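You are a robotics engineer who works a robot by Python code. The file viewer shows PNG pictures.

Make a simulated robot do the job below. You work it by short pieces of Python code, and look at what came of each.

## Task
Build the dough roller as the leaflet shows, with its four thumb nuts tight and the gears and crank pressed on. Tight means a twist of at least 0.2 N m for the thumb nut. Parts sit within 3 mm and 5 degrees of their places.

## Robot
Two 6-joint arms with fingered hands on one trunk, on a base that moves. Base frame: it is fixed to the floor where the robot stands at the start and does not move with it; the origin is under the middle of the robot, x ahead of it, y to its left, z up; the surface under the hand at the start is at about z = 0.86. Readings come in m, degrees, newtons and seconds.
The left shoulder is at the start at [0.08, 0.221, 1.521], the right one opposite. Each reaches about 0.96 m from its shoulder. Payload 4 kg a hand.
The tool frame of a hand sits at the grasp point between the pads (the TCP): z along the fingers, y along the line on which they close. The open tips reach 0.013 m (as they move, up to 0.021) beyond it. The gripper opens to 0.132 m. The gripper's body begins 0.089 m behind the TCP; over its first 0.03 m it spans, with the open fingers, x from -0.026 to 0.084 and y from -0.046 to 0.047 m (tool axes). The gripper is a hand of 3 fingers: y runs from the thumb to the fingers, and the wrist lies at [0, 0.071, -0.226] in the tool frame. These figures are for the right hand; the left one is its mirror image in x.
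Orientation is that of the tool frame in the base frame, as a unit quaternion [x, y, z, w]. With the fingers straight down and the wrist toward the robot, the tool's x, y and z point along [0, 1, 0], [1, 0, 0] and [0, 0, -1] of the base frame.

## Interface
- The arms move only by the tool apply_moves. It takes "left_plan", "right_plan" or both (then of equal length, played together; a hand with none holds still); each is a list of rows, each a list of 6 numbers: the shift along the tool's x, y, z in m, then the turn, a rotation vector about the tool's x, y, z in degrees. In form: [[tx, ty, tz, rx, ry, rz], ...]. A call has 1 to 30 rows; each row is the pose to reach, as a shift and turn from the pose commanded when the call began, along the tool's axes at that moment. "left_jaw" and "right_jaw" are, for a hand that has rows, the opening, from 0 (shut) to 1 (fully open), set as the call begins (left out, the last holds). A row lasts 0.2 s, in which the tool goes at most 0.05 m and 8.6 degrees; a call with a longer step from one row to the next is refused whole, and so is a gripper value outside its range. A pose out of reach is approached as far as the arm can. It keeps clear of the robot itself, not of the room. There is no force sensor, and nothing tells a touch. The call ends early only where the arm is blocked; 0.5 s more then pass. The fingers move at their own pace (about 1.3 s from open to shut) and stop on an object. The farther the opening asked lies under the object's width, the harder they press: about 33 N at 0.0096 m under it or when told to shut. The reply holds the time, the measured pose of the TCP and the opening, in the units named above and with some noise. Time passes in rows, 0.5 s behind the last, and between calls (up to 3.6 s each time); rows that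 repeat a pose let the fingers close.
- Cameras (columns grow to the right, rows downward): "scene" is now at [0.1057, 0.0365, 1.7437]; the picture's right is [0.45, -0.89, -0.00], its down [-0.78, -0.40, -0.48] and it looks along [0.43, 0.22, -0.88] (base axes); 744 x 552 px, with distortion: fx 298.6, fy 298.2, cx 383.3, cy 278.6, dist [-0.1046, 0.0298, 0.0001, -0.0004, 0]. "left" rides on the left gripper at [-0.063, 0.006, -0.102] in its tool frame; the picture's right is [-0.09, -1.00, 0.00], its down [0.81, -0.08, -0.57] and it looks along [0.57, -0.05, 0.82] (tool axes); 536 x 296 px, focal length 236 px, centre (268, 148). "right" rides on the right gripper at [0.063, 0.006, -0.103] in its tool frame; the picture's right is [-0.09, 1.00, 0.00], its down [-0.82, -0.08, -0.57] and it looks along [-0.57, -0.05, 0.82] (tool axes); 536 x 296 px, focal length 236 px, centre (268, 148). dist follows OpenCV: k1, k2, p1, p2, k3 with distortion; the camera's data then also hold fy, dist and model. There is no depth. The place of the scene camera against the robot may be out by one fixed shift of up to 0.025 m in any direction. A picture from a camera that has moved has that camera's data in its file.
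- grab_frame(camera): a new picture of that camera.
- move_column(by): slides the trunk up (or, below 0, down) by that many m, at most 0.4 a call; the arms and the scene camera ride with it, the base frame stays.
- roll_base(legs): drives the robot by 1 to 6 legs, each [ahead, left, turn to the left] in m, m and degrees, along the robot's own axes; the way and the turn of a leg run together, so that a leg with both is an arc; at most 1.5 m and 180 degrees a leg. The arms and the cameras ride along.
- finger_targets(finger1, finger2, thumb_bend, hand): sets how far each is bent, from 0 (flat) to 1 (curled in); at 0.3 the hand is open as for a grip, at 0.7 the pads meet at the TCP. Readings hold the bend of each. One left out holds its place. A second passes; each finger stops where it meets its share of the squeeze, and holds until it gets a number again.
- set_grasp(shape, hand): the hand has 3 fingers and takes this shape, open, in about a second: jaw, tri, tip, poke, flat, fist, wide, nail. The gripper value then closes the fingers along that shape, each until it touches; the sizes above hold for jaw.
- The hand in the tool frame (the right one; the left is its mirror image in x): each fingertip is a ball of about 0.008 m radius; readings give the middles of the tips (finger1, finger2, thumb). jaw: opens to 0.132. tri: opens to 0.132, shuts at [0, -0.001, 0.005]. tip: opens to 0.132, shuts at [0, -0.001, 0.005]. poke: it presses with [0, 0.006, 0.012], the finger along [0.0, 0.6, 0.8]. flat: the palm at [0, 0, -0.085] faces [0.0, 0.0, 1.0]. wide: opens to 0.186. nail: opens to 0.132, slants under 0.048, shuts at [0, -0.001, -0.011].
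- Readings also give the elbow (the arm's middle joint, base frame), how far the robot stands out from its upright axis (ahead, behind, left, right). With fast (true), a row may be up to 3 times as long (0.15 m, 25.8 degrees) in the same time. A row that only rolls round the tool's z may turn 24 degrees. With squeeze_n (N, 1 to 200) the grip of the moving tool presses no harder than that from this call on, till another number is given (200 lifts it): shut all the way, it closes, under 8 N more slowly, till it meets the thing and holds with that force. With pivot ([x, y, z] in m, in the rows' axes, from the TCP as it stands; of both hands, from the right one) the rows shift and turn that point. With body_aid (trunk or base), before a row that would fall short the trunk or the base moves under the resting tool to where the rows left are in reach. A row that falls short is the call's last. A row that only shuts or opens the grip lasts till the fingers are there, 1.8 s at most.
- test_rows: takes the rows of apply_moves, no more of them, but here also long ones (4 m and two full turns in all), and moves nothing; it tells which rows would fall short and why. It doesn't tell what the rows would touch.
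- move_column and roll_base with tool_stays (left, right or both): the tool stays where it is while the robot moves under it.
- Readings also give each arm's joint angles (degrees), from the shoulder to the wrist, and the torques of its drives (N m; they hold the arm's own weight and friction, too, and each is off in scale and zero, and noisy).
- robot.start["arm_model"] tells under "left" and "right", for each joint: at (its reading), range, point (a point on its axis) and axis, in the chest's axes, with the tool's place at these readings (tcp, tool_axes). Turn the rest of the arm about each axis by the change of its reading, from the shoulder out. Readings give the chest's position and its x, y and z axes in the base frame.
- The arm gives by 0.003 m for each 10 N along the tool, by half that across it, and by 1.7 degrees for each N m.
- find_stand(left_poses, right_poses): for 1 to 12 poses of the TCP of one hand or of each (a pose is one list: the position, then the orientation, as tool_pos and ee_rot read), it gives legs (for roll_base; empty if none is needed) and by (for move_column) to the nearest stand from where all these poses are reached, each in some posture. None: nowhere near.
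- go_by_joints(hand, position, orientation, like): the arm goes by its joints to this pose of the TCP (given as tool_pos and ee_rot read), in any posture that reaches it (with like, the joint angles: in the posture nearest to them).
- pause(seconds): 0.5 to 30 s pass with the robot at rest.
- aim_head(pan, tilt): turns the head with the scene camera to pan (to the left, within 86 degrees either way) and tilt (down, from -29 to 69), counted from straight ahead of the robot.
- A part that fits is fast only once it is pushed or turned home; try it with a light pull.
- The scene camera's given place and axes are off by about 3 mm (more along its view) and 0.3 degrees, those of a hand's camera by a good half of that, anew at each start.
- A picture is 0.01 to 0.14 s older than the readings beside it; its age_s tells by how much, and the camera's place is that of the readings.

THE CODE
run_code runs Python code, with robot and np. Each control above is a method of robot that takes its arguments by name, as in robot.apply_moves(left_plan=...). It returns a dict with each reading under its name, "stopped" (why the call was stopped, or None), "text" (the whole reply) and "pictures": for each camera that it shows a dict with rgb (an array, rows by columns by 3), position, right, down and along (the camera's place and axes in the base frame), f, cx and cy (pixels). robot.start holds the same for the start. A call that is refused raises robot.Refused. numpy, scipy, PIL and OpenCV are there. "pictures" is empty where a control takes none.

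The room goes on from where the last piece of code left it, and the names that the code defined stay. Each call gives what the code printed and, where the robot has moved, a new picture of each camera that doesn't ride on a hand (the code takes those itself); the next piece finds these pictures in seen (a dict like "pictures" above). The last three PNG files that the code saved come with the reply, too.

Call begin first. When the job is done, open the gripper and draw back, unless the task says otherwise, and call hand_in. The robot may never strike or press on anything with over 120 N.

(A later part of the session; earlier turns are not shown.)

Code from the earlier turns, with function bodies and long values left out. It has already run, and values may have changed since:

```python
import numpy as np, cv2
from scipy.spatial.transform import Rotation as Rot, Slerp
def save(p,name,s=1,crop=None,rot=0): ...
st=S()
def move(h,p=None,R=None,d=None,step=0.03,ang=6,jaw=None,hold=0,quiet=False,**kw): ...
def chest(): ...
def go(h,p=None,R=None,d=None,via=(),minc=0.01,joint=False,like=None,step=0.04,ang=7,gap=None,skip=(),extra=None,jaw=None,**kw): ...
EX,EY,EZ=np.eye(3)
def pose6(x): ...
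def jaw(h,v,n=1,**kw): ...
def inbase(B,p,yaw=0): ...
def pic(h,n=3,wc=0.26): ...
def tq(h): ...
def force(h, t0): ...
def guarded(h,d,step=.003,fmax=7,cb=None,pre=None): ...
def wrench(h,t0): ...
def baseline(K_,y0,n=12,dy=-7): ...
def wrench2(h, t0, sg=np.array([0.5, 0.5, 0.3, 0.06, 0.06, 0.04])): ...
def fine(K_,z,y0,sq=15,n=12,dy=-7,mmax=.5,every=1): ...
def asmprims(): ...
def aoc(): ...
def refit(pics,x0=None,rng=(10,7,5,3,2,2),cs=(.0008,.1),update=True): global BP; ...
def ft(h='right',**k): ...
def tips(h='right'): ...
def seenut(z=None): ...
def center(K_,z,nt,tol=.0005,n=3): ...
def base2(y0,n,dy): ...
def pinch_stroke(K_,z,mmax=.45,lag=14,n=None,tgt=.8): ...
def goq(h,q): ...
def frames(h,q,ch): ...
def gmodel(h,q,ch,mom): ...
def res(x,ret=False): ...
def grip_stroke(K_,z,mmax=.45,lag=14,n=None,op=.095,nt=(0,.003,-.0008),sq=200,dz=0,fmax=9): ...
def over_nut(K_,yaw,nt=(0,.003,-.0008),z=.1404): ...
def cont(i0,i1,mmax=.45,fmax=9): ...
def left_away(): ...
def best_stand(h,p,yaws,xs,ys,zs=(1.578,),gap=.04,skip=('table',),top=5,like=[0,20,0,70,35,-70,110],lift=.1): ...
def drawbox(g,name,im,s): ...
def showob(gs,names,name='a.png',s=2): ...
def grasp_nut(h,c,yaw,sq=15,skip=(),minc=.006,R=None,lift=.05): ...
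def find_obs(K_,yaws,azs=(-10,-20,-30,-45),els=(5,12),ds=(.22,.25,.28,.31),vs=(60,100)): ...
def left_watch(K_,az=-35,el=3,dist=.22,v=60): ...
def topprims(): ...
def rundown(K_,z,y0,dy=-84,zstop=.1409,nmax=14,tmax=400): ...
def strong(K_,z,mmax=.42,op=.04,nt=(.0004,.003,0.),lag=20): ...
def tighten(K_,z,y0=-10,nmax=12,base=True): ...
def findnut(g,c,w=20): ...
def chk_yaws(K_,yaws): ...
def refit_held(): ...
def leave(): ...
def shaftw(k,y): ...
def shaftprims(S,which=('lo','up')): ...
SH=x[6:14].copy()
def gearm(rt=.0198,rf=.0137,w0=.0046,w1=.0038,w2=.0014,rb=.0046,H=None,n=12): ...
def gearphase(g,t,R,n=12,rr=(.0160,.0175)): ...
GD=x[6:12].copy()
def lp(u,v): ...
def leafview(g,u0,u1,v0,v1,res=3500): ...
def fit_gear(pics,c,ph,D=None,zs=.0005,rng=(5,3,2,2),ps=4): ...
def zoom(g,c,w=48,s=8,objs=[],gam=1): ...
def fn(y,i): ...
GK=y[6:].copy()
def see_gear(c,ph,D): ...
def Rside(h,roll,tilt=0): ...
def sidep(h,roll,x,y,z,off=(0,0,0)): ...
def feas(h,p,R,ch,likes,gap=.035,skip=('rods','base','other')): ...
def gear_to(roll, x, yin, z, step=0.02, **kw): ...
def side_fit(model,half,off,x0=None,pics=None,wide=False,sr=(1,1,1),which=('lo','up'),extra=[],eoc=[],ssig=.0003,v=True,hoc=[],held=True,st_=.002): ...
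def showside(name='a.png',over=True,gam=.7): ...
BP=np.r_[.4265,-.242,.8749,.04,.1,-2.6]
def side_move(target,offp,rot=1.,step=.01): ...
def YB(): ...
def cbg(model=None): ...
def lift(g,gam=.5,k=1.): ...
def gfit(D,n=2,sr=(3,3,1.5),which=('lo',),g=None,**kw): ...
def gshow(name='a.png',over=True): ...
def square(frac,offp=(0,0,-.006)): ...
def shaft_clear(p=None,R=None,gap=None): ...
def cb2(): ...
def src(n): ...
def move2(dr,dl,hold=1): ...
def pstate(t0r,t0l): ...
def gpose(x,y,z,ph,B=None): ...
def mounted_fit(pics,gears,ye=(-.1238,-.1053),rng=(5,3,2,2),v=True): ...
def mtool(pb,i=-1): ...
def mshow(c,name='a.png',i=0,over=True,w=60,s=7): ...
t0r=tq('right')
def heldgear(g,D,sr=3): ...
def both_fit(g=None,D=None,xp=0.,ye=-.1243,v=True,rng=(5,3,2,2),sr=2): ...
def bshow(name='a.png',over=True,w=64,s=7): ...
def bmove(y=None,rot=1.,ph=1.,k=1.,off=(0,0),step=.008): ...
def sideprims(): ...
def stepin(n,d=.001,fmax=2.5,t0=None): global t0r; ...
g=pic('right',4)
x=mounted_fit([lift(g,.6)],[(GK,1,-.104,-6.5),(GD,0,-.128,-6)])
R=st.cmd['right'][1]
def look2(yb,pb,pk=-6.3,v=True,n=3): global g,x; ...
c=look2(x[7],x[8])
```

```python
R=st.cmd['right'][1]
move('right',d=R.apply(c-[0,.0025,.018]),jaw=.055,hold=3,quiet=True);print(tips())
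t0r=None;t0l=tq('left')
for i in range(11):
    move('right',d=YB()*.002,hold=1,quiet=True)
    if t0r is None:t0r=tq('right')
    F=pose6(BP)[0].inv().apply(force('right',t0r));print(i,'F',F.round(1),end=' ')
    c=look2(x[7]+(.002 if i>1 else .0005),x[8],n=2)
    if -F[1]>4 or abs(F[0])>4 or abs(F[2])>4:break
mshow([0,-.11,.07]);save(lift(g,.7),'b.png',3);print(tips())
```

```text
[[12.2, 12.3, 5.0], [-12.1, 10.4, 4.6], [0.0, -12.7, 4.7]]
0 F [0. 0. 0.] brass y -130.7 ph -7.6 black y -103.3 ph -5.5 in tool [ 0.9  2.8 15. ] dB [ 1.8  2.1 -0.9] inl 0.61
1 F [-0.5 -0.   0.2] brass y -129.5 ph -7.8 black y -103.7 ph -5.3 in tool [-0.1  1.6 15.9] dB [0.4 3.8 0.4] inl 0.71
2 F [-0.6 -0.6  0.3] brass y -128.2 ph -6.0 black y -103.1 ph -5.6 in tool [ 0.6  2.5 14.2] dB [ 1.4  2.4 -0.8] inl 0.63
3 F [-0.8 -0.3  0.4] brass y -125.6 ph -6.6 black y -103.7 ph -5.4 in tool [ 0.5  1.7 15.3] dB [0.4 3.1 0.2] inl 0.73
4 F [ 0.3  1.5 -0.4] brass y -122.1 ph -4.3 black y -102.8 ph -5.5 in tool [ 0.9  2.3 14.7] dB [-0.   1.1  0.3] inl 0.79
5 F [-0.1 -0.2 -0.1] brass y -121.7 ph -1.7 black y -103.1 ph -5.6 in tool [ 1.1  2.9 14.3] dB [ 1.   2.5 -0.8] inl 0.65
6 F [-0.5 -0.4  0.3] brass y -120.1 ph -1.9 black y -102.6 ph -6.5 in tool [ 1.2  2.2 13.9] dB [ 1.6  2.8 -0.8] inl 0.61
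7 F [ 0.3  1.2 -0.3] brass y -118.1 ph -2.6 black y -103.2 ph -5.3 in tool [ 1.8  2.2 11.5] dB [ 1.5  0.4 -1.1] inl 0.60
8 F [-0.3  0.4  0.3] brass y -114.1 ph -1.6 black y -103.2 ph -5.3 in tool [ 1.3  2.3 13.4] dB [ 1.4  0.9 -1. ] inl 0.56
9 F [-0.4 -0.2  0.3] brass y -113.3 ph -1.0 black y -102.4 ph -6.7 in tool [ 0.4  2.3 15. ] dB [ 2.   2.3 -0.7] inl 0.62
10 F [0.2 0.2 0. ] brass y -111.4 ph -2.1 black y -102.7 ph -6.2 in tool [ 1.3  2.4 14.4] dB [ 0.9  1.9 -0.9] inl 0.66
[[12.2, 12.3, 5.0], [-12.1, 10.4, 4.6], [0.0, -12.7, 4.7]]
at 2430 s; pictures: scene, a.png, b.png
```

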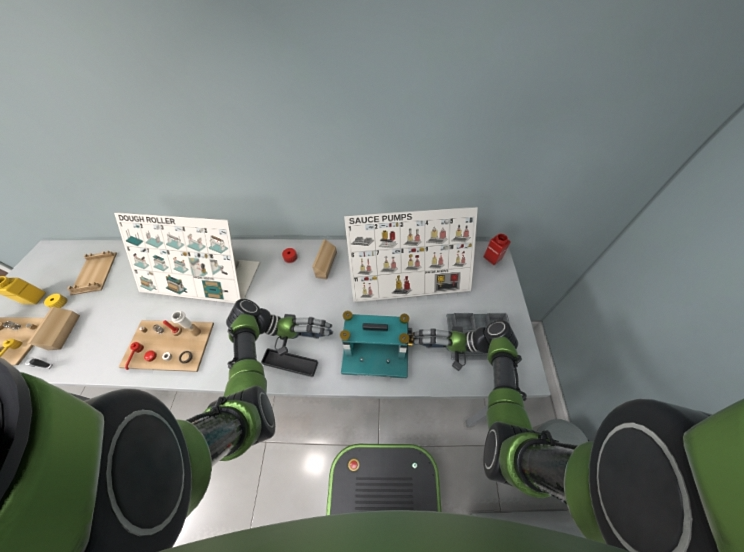

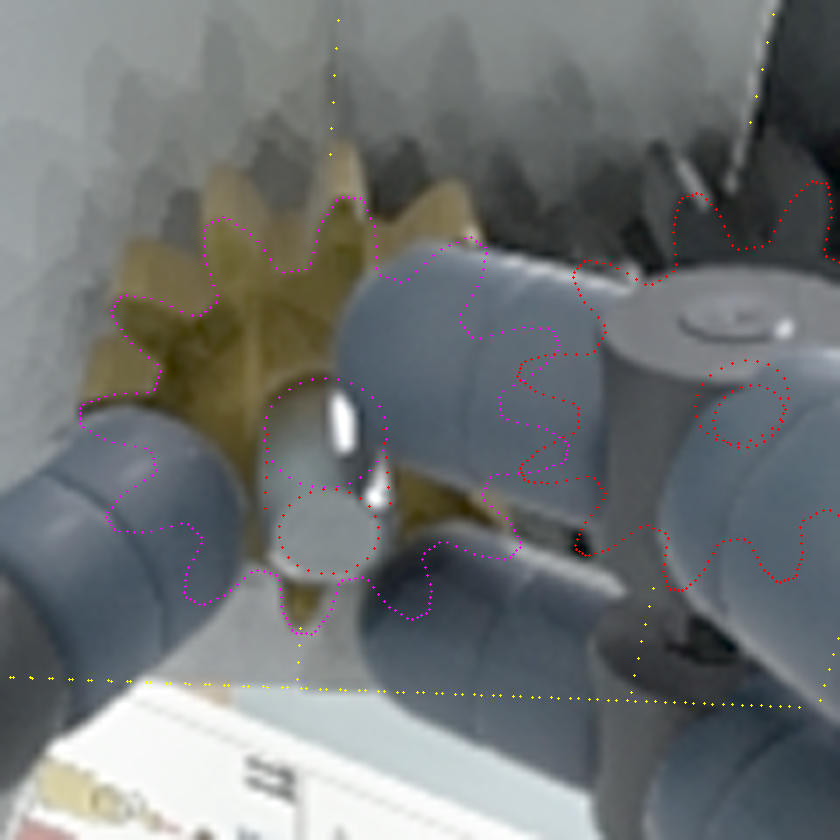

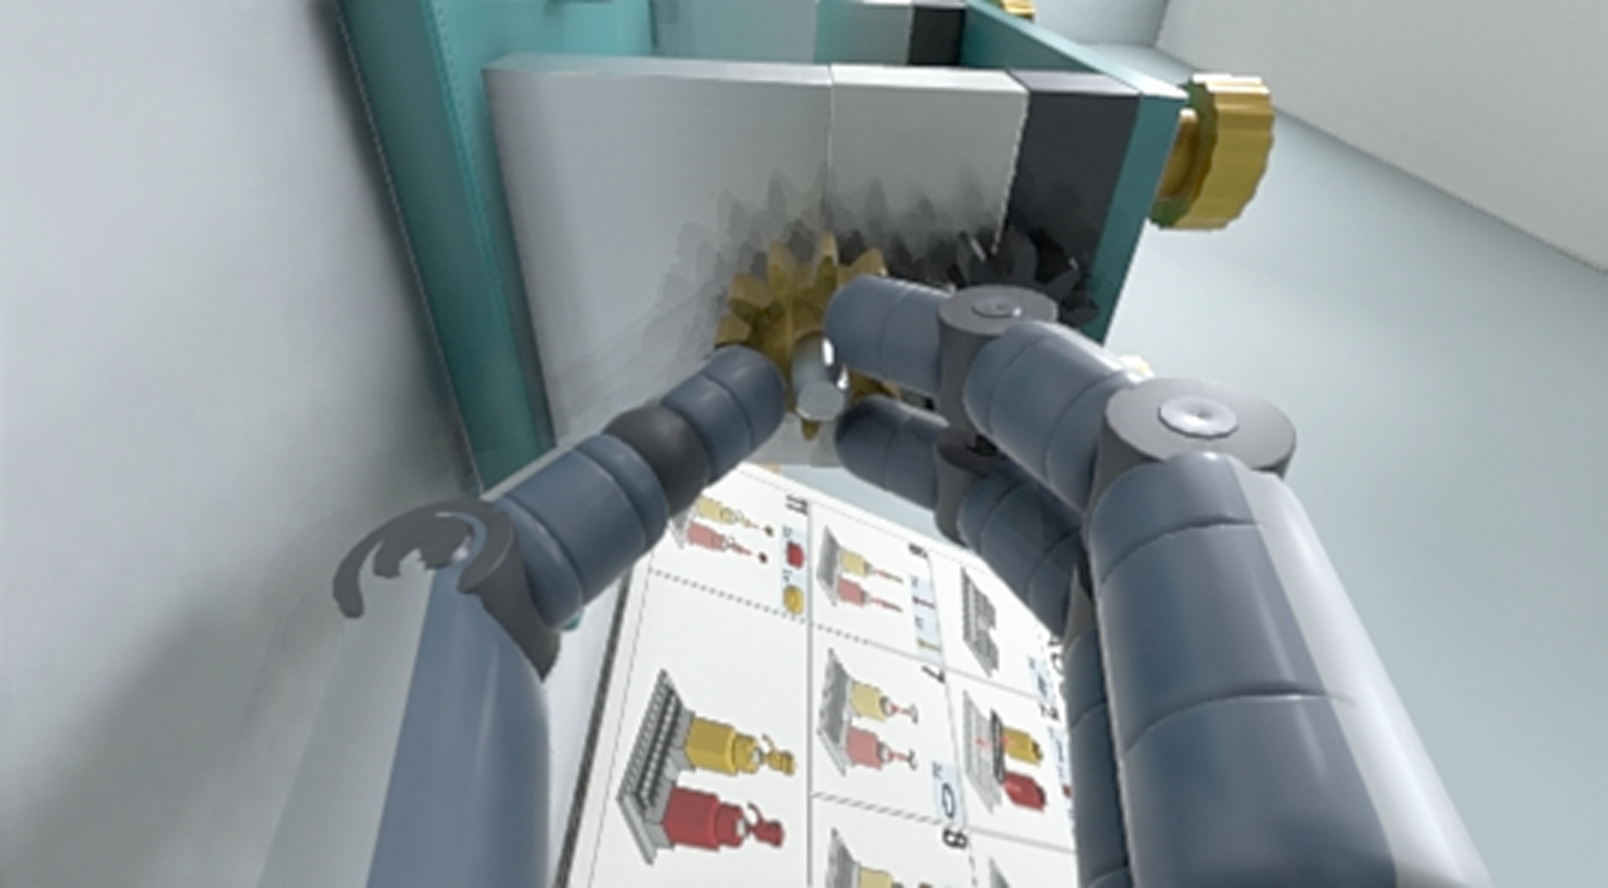

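```python
move('left',d=-YB()*.033,step=.011,hold=1)
move2(YB()*0,-YB()*.002);t0l=tq('left')
for i in range(14):
    o=pstate(t0r,t0l)
    a=-o[0][0][1]<3;b=o[1][0][1]<3
    if not(a or b):break
    move2(YB()*.001*a,-YB()*.0015*b)
c=look2(-.106,x[8]);mshow([0,-.11,.07]);save(lift(g,.7),'b.png',3);print(tips())
```

```text
left pos [ 0.432  -0.1337  0.9608] err mm [-0.6 -0.7 -1.2] deg [0.  0.1 0. ] gap 0.0044 q [19.9, 10.3, 0.0, 63.2, 46.6, -93.1, -121.1]
R F [-0.1  0.9  0.2] y -109.8 [5.  4.6 4.7] | L F [0. 0. 0.] y 92.5 | span 202.3 gaps 0.0075 0.0044
R F [-0.6 -0.4  0.2] y -109.9 [5.  4.6 4.7] | L F [ 0.1 -1.3 -0.4] y 92.0 | span 201.9 gaps 0.0079 0.0043
R F [-0.6 -0.9  0.7] y -108.4 [5.  4.6 4.7] | L F [-0.3 -0.3 -0. ] y 91.2 | span 199.7 gaps 0.0079 0.0044
R F [-0.3 -0.2  0.2] y -107.4 [5.  4.6 4.7] | L F [-0.9  1.7 -0.6] y 90.0 | span 197.5 gaps 0.0079 0.0046
R F [-0.2  1.9  0. ] y -105.0 [5.  4.6 4.7] | L F [-0.9  2.6 -1.7] y 88.5 | span 193.6 gaps 0.0079 0.0052
R F [-0.2  1.  -0. ] y -105.1 [5.  4.6 4.7] | L F [-1.5  6.4 -1.8] y 88.3 | span 193.4 gaps 0.0079 0.0051
R F [-0.  -0.9  0.8] y -104.8 [5.  4.6 4.7] | L F [-1.3  6.9 -1.7] y 88.0 | span 192.8 gaps 0.008 0.0063
R F [-0.4 -3.8  1.4] y -104.5 [5.  4.6 4.7] | L F [-1.8  7.6 -1.5] y 88.2 | span 192.7 gaps 0.0081 0.0059
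brass y -106.9 ph -4.0 black y -104.9 ph -5.1 in tool [ 1.9  2.1 12.3] dB [ 1.1  1.6 -1. ] inl 0.57
[[12.2, 12.3, 5.0], [-12.1, 10.4, 4.6], [0.0, -12.7, 4.7]]
at 2437 s; pictures: scene, a.png, b.png
```

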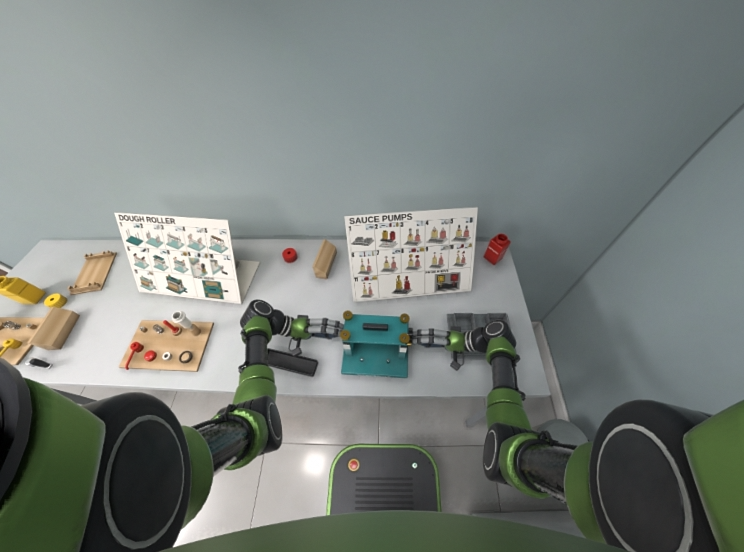

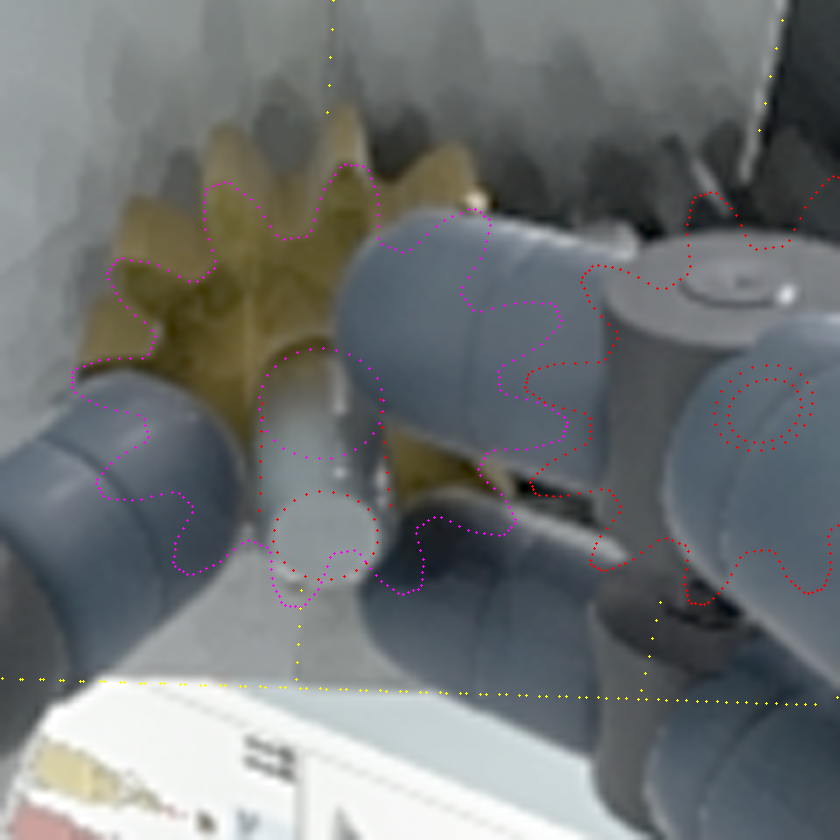

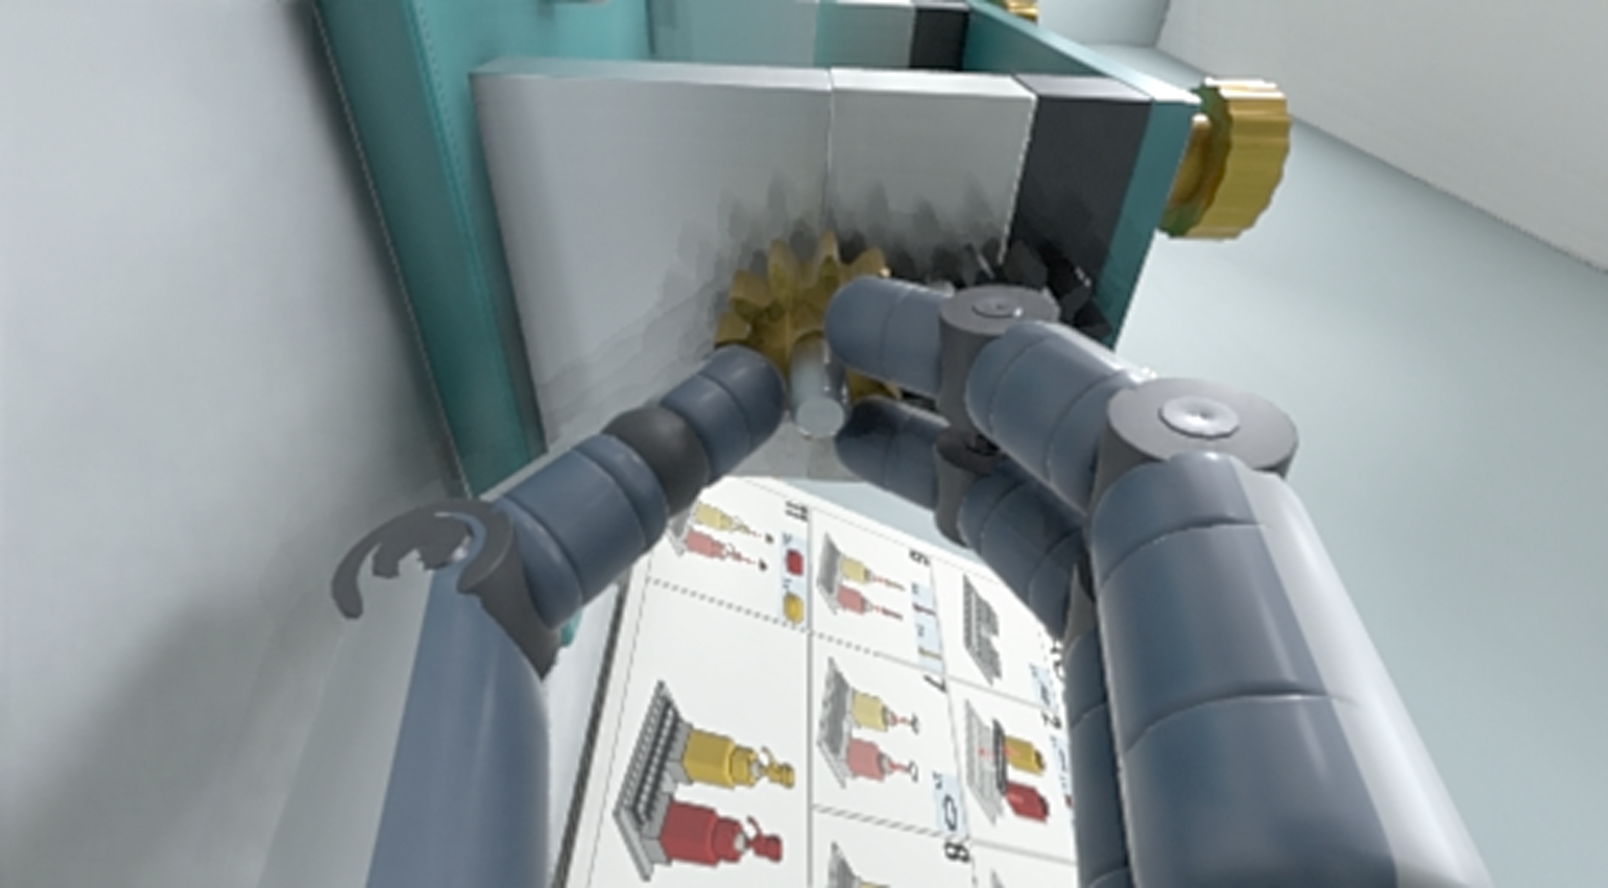

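```python
g_a=g;gl0=pic('left',3)
for i in range(10):
    move2(YB()*.0015,-YB()*.0011)
    o=pstate(t0r,t0l)
    if -o[0][0][1]>30 or o[1][0][1]>32 or abs(o[0][0][0])>9 or abs(o[0][0][2])>9:break
print(tips('right'),tips('left'))
c=look2(-.105,x[8]);gl1=pic('left',3)
save(np.hstack([lift(q_,.6)['rgb'][50:170,215:345] for q_ in (g_a,g)]),'a.png',7)
save(np.hstack([gl0['rgb'][60:160,220:350],gl1['rgb'][60:160,220:350]]),'b.png',6)
```

```text
R F [-0.6 -9.1  0.6] y -104.6 [5.  4.6 4.6] | L F [-2.  11.2 -2.8] y 88.1 | span 192.7 gaps 0.0071 0.0032
R F [ -0.5 -10.3   1.9] y -105.2 [5.  4.6 2.3] | L F [-2.8 13.3 -1.6] y 88.1 | span 193.3 gaps 0.0092 0.0052
R F [ -2.2 -12.1  -0.7] y -106.9 [4.4 2.5 1. ] | L F [-3.7 17.1 -2.6] y 88.1 | span 195.0 gaps 0.0103 0.0051
R F [ -2.1 -14.5  -0.9] y -106.7 [4.4 2.3 1.7] | L F [-4.  19.6 -2.7] y 88.1 | span 194.8 gaps 0.0091 0.0052
R F [ -2.1 -18.2  -0.3] y -105.3 [3.6 2.3 1.7] | L F [-4.6 23.2 -3.5] y 88.1 | span 193.5 gaps 0.0097 0.0056
R F [ -2.4 -21.7  -2. ] y -105.2 [3.6 2.3 1.7] | L F [-4.7 25.4 -2.6] y 87.5 | span 192.7 gaps 0.0102 0.0068
R F [ -2.4 -24.4  -2.3] y -105.1 [3.6 2.3 1.7] | L F [-5.8 28.6 -3.2] y 87.8 | span 192.9 gaps 0.0103 0.006
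R F [ -2.2 -30.1  -2.1] y -104.8 [3.6 2.3 1.7] | L F [-6.3 31.8 -3.1] y 87.8 | span 192.6 gaps 0.0103 0.0052
[[12.4, 10.3, 3.6], [-12.6, 5.1, 2.3], [1.3, -10.1, 1.7]] [[-12.5, 10.3, 5.3], [12.2, 10.8, 4.8], [0.8, -11.6, 4.4]]
brass y -106.0 ph -3.6 black y -104.4 ph -5.5 in tool [ 0.9  3.5 11.1] dB [0.1 3.9 0.2] inl 0.79
at 2443 s; pictures: scene, a.png, b.png
```

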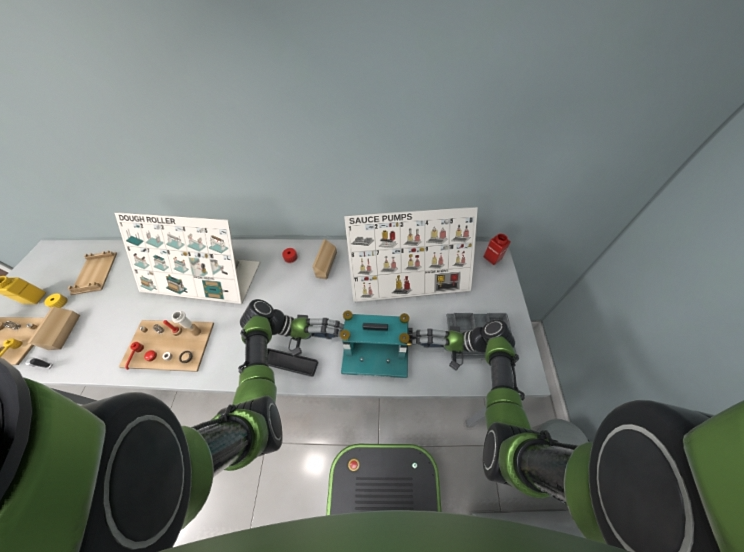

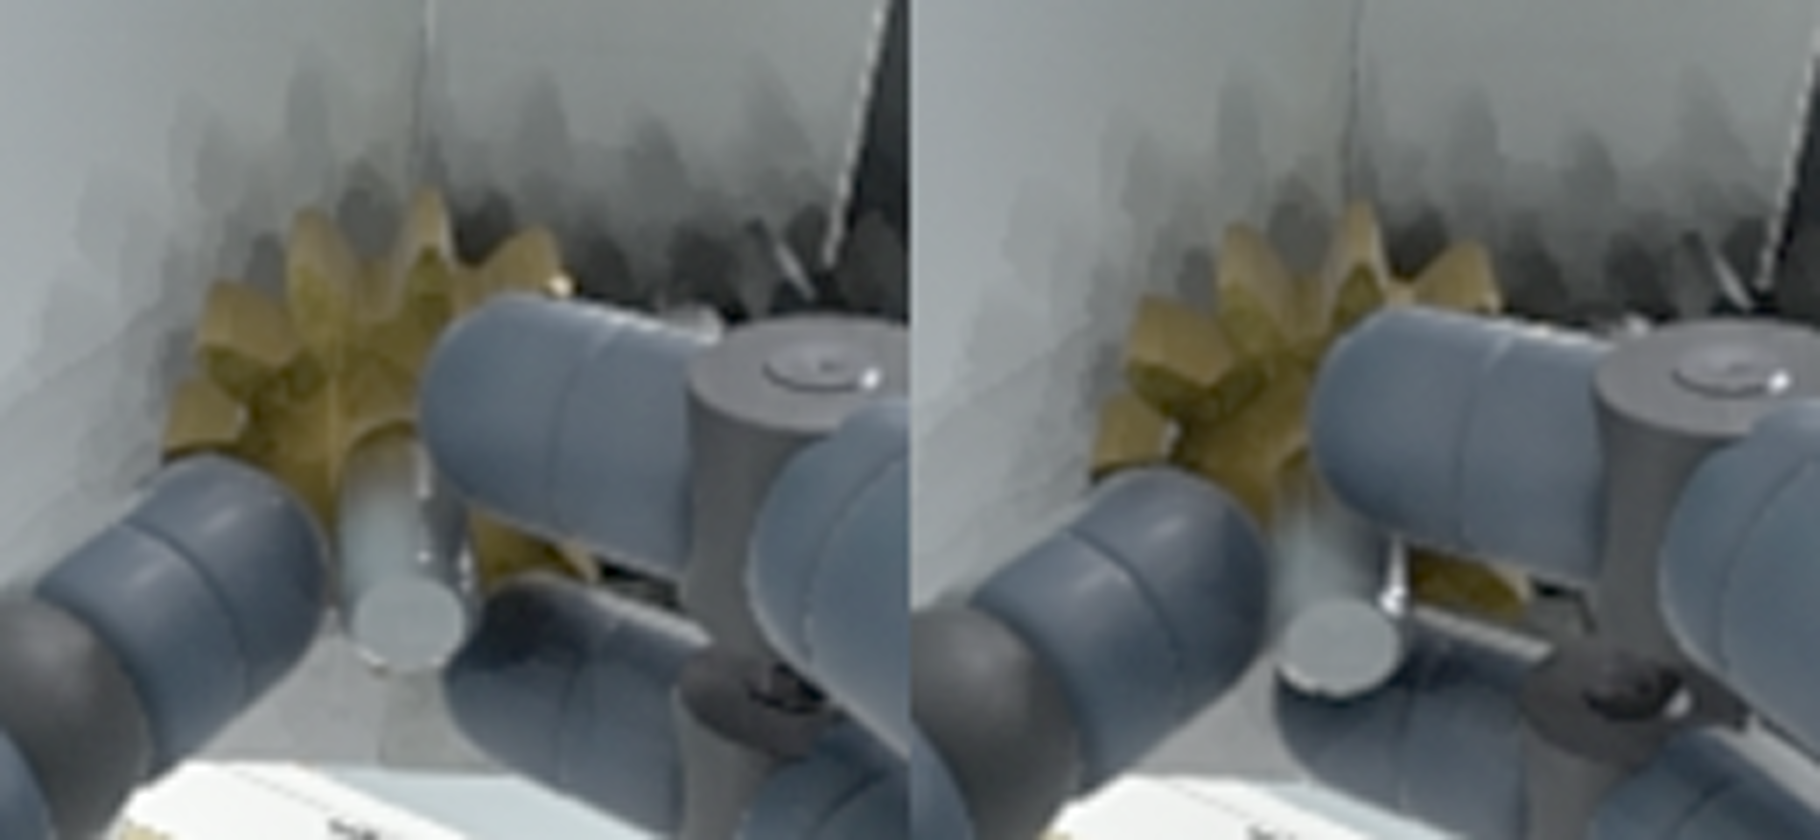

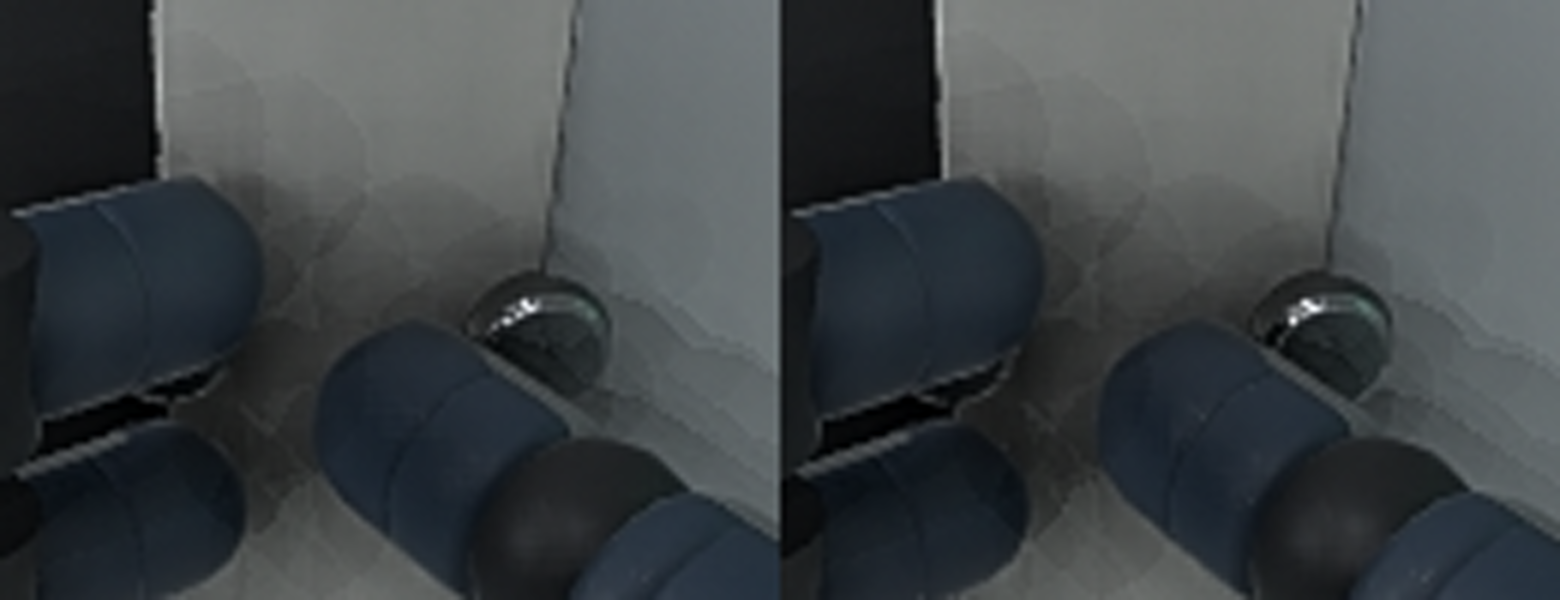

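```python
for i in range(4):
    move2(-YB()*.003,YB()*.0022,hold=0);o=pstate(t0r,t0l)
jaw('right',.12,n=2)
move('right',d=-YB()*.012,step=.006,hold=0,quiet=True)
move('right',d=-YB()*.01,step=.005,hold=3,jaw=.7)
c=look2(-.105,-3,n=6);mshow([0,-.105,.079]);mshow([0,-.105,.079],'b.png',over=False)
print(x[3:5]*1e3,st.fit['sd'][3:9])
```

```text
R F [ -2.3 -22.4  -2.4] y -104.9 [3.6 2.3 1.7] | L F [-5.  26.2 -1.9] y 88.0 | span 192.9 gaps 0.0102 0.0048
R F [ -2.2 -15.2  -2.6] y -105.1 [3.6 2.3 1.7] | L F [-4.1 19.4 -2. ] y 88.3 | span 193.4 gaps 0.0101 0.0052
R F [-1.5 -7.7 -2.9] y -105.5 [4.  2.3 1.7] | L F [-3.3 13.2 -0.8] y 89.1 | span 194.6 gaps 0.0087 0.0038
R F [-2.1 -0.3 -1.7] y -104.1 [4.  3.6 3.1] | L F [-1.4  7.1  1.3] y 89.3 | span 193.4 gaps 0.0069 0.0051
right pos [ 0.4229 -0.381   0.9358] err mm [ 2.4 -0.7  0.5] deg [ 0.  -0.1 -0. ] gap 0.0921 q [17.7, 3.7, 0.0, 66.7, 50.6, -83.0, -119.6]
brass y -104.6 ph -4.2 black y -104.1 ph -6.3 in tool [ 2.1  1.6 35.4] dB [-0.1  1.4  0.2] inl 0.75
[-126.1418 -105.2405] [0.0005 0.0005 0.0002 0.2617 0.0002 0.234 ]
at 2450 s; pictures: scene, a.png, b.png
```

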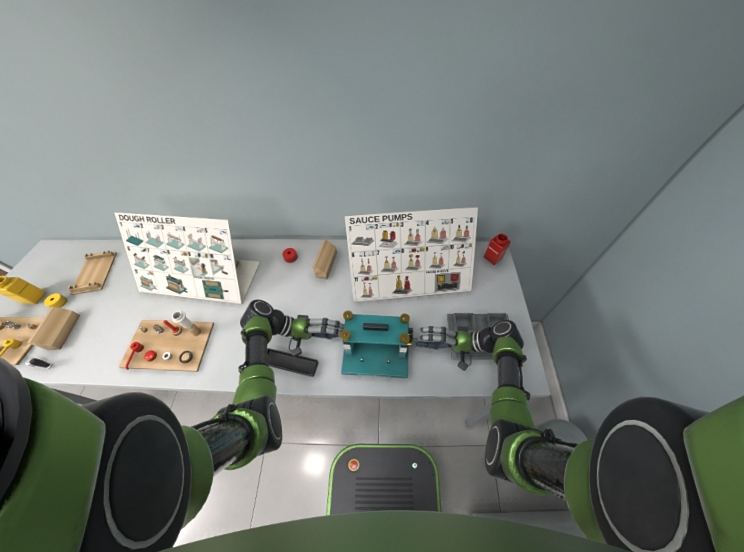

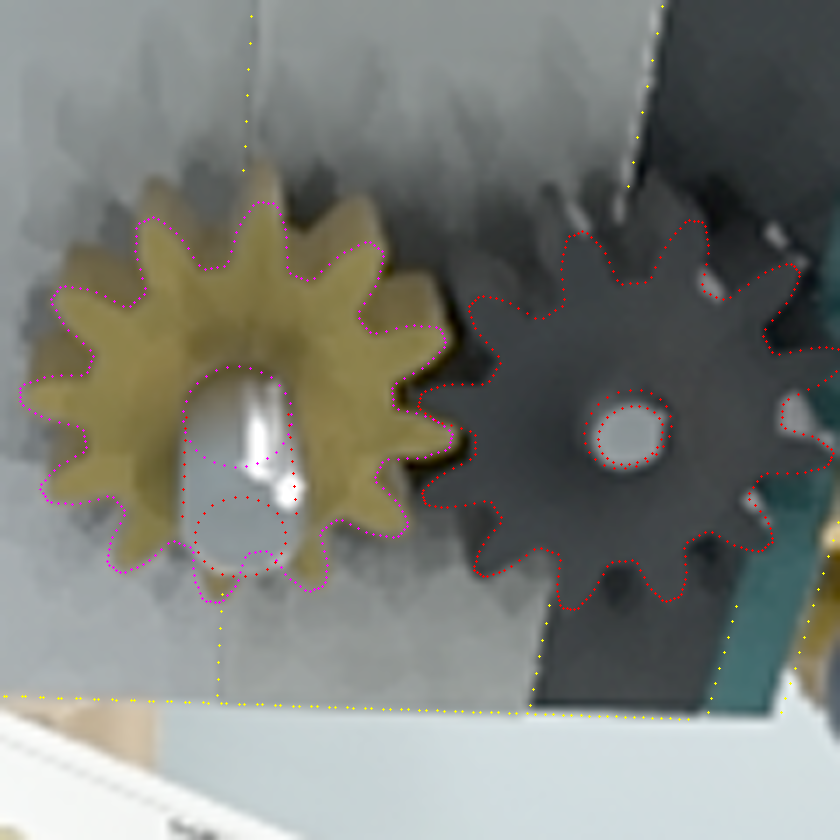

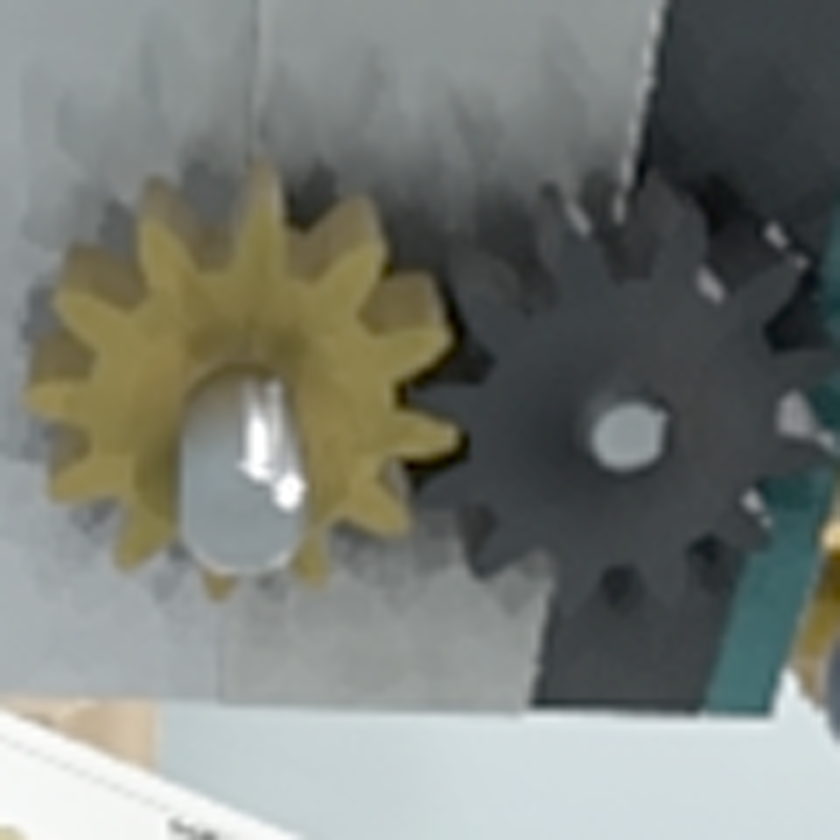

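```python
print(src('ft'),src('armpts'),src('fingerchain'),src('chainpts'))
for roll in (50,55,120,125,130,135):
  for tilt in (0,8):
    R=Rside('right',roll);R=Rot.from_rotvec(pose6(BP)[0].apply([-np.radians(tilt),0,0]))*R
    p=inbase(BP,[.001,-.1045,.0621])[0]-R.apply([0,.0023,.003])
    print(roll,tilt,R.apply(EZ).round(2),feas('right',p,R,chest(),[st.r['right_joint angles']],gap=.05,skip=('rods','shaft','other')))
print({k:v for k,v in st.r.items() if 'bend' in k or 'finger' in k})
```

```text
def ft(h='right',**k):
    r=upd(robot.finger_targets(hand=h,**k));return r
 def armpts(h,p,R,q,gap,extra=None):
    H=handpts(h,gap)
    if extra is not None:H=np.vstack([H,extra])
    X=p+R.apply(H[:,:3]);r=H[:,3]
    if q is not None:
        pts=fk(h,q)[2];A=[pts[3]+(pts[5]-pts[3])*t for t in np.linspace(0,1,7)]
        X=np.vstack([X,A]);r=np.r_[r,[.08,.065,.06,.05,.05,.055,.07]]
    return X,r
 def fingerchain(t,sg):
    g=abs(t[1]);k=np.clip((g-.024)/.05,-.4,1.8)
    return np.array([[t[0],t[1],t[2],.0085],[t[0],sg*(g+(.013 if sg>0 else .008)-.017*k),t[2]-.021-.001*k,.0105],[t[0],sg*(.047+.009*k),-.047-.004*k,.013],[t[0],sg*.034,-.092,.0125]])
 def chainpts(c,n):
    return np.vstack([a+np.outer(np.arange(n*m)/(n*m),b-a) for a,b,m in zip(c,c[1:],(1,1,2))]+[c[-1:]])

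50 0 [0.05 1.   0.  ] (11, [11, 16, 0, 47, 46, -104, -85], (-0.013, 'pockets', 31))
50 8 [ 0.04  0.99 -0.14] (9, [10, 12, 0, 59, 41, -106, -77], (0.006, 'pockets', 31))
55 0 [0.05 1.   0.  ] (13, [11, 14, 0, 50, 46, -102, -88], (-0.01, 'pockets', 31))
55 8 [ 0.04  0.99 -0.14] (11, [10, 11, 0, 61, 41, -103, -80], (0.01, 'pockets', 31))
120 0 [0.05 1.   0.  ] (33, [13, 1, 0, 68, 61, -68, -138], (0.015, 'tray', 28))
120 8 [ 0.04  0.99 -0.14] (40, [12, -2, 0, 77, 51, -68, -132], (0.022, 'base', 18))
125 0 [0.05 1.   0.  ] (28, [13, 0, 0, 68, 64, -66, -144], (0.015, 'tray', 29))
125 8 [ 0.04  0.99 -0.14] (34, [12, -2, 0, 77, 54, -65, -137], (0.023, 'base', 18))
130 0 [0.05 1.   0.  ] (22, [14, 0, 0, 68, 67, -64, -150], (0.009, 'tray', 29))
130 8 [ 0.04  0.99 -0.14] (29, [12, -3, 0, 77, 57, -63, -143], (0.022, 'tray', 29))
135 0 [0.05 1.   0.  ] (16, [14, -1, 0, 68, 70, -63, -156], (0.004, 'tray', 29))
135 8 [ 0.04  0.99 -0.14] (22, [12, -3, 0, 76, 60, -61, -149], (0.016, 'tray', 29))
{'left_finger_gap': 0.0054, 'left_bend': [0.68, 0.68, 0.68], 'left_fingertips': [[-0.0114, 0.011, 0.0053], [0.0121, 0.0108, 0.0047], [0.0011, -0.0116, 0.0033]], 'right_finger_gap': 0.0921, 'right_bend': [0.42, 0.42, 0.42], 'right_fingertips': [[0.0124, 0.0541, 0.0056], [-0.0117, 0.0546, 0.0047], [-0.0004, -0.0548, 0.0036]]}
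at 2450 s; pictures: none, as the robot has not moved
```

```python
p,R=sidep('right',125,.001,-.135,.0621,(0,.0023,.003))
go('right',p,R,skip=('rods','shaft'),minc=.008,gap=.05,ang=6)
ft('right',finger1=.54,finger2=.1,thumb_bend=.54);print(tips())
move('right',d=YB()*.014,step=.007,hold=1,quiet=True)
c=look2(-.1046,-4.2);save(lift(g,.7),'a.png',3)
```

```text
check right 5 clear (0.011, 'tray', 25, 0) ikerr 0.0 maxstep 6 lim 26 q [  18.    1.    0.   67.   63.  -70. -146.]
right pos [ 0.4246 -0.3801  0.9362] err mm [ 1.9 -0.1  1.2] deg [ 0.1 -0.2 -0.1] gap 0.0923 q [18.7, 0.7, 0.0, 67.8, 62.9, -70.6, -146.3]
[[12.4, 35.4, 6.1], [-12.3, 84.2, 0.4], [0.2, -36.8, 4.2]]
brass y -104.4 ph -3.8 black y -103.9 ph -5.8 in tool [ 1.8  3.6 20.4] dB [-1.4  0.4  0.6] inl 0.76
at 2454 s; pictures: scene, a.png
```

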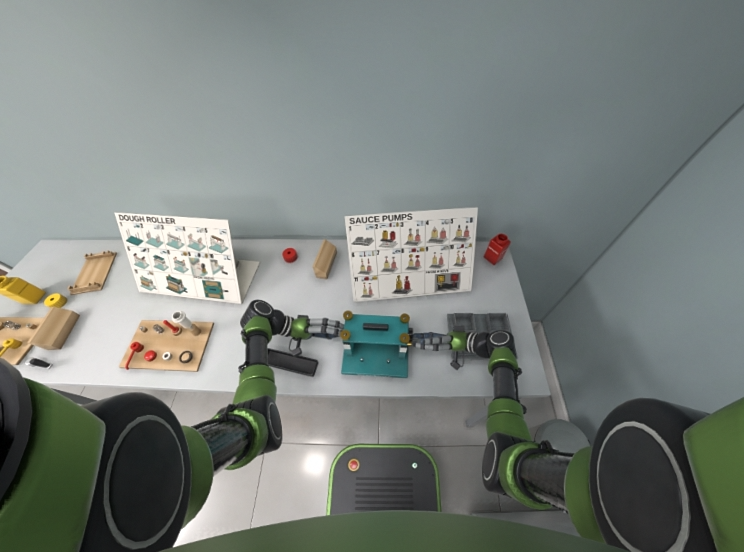

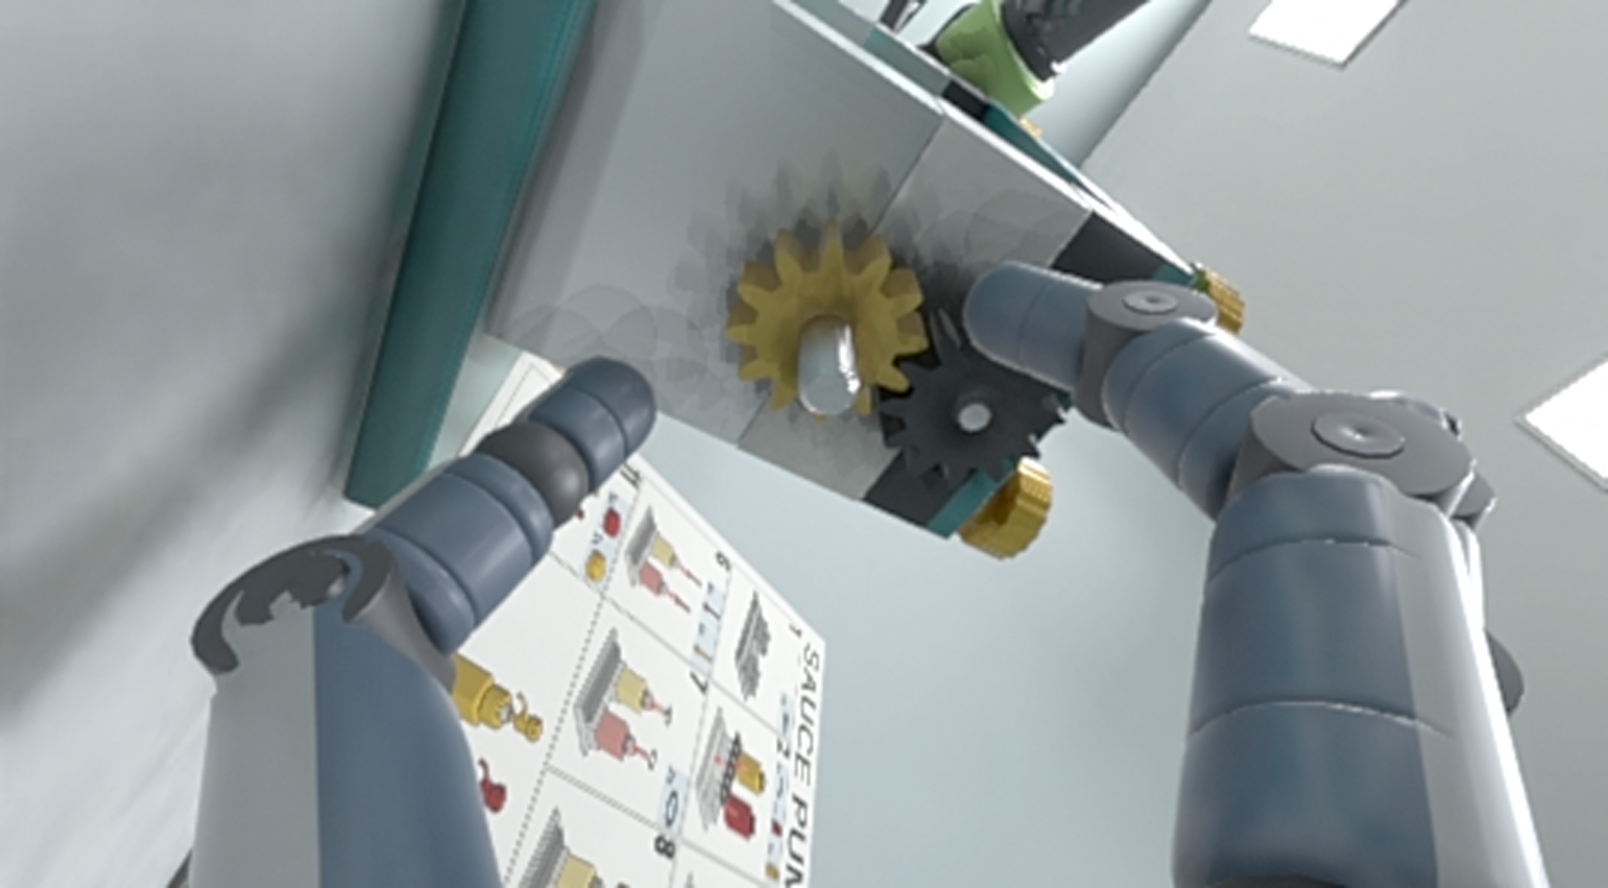

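```python
ft('right',finger2=0.);print(tips())
R=st.cmd['right'][1]
move('right',d=R.apply(c-[0,.001,.008]),step=.006,hold=1,quiet=True)
print(guarded('right',YB()*.006,step=.002,fmax=2.5))
c=look2(-.1046,-4.2)
robot.apply_moves(right_plan=[[0]*6],squeeze_n=10)
ft('right',finger1=.66,thumb_bend=.66);print(tips())
c=look2(-.1046,x[8]);g_a=g;print(x[3])
move('right',d=-YB()*.001,hold=1,quiet=True)
t0r=tq('right')
for i in range(5):
    move('right',d=-YB()*.001,hold=1,quiet=True);F=pose6(BP)[0].inv().apply(force('right',t0r));print(F.round(1),tips())
    if F[1]>6:break
c=look2(-.106,x[8]);print(x[3])
save(np.hstack([lift(q_,.6)['rgb'][60:180,210:350] for q_ in (g_a,g)]),'a.png',7)
```

```text
[[12.4, 35.4, 6.1], [-11.9, 102.9, -12.9], [0.2, -36.8, 4.2]]
    2.0 mm  F [-0. -0. -0.] lag 0.1 gap 0.0565 
    4.0 mm  F [-1.4 -2.5  0.6] lag -0.4 gap 0.0565 
(np.float64(0.004), True)
brass y -104.3 ph -4.0 black y -104.0 ph -6.1 in tool [0.1 1.4 4. ] dB [-1.   0.7  0.7] inl 0.76
[[12.0, 24.7, 7.1], [-12.2, 101.0, -13.2], [-0.8, -20.4, 4.9]]
brass y -103.9 ph -9.2 black y -104.1 ph -6.0 in tool [-0.6  2.7  4.3] dB [-1.3  0.5  1. ] inl 0.65
-0.12408536072584984
[-1.7 -0.9  0.5] [[12.0, 24.7, 7.1], [-12.2, 101.0, -13.2], [0.3, -20.8, 3.8]]
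[-1.7  1.2  0.4] [[12.0, 24.7, 7.1], [-12.2, 101.0, -13.2], [0.3, -20.8, 3.8]]
[-0.4  2.1  0.3] [[11.3, 23.6, 7.4], [-12.2, 101.0, -13.2], [0.3, -20.8, 3.8]]
[-1.6  1.5  2.1] [[11.3, 23.6, 7.4], [-12.2, 101.0, -13.2], [0.3, -20.8, 3.8]]
[-4.  -4.1  3.5] [[12.1, 22.0, 5.4], [-12.2, 101.0, -13.2], [-0.4, -14.7, 2.7]]
brass y -104.7 ph -8.8 black y -104.6 ph -5.9 in tool [-0.   2.5 10.6] dB [-0.9  0.7  0.2] inl 0.58
-0.12520559624421726
at 2462 s; pictures: scene, a.png
```

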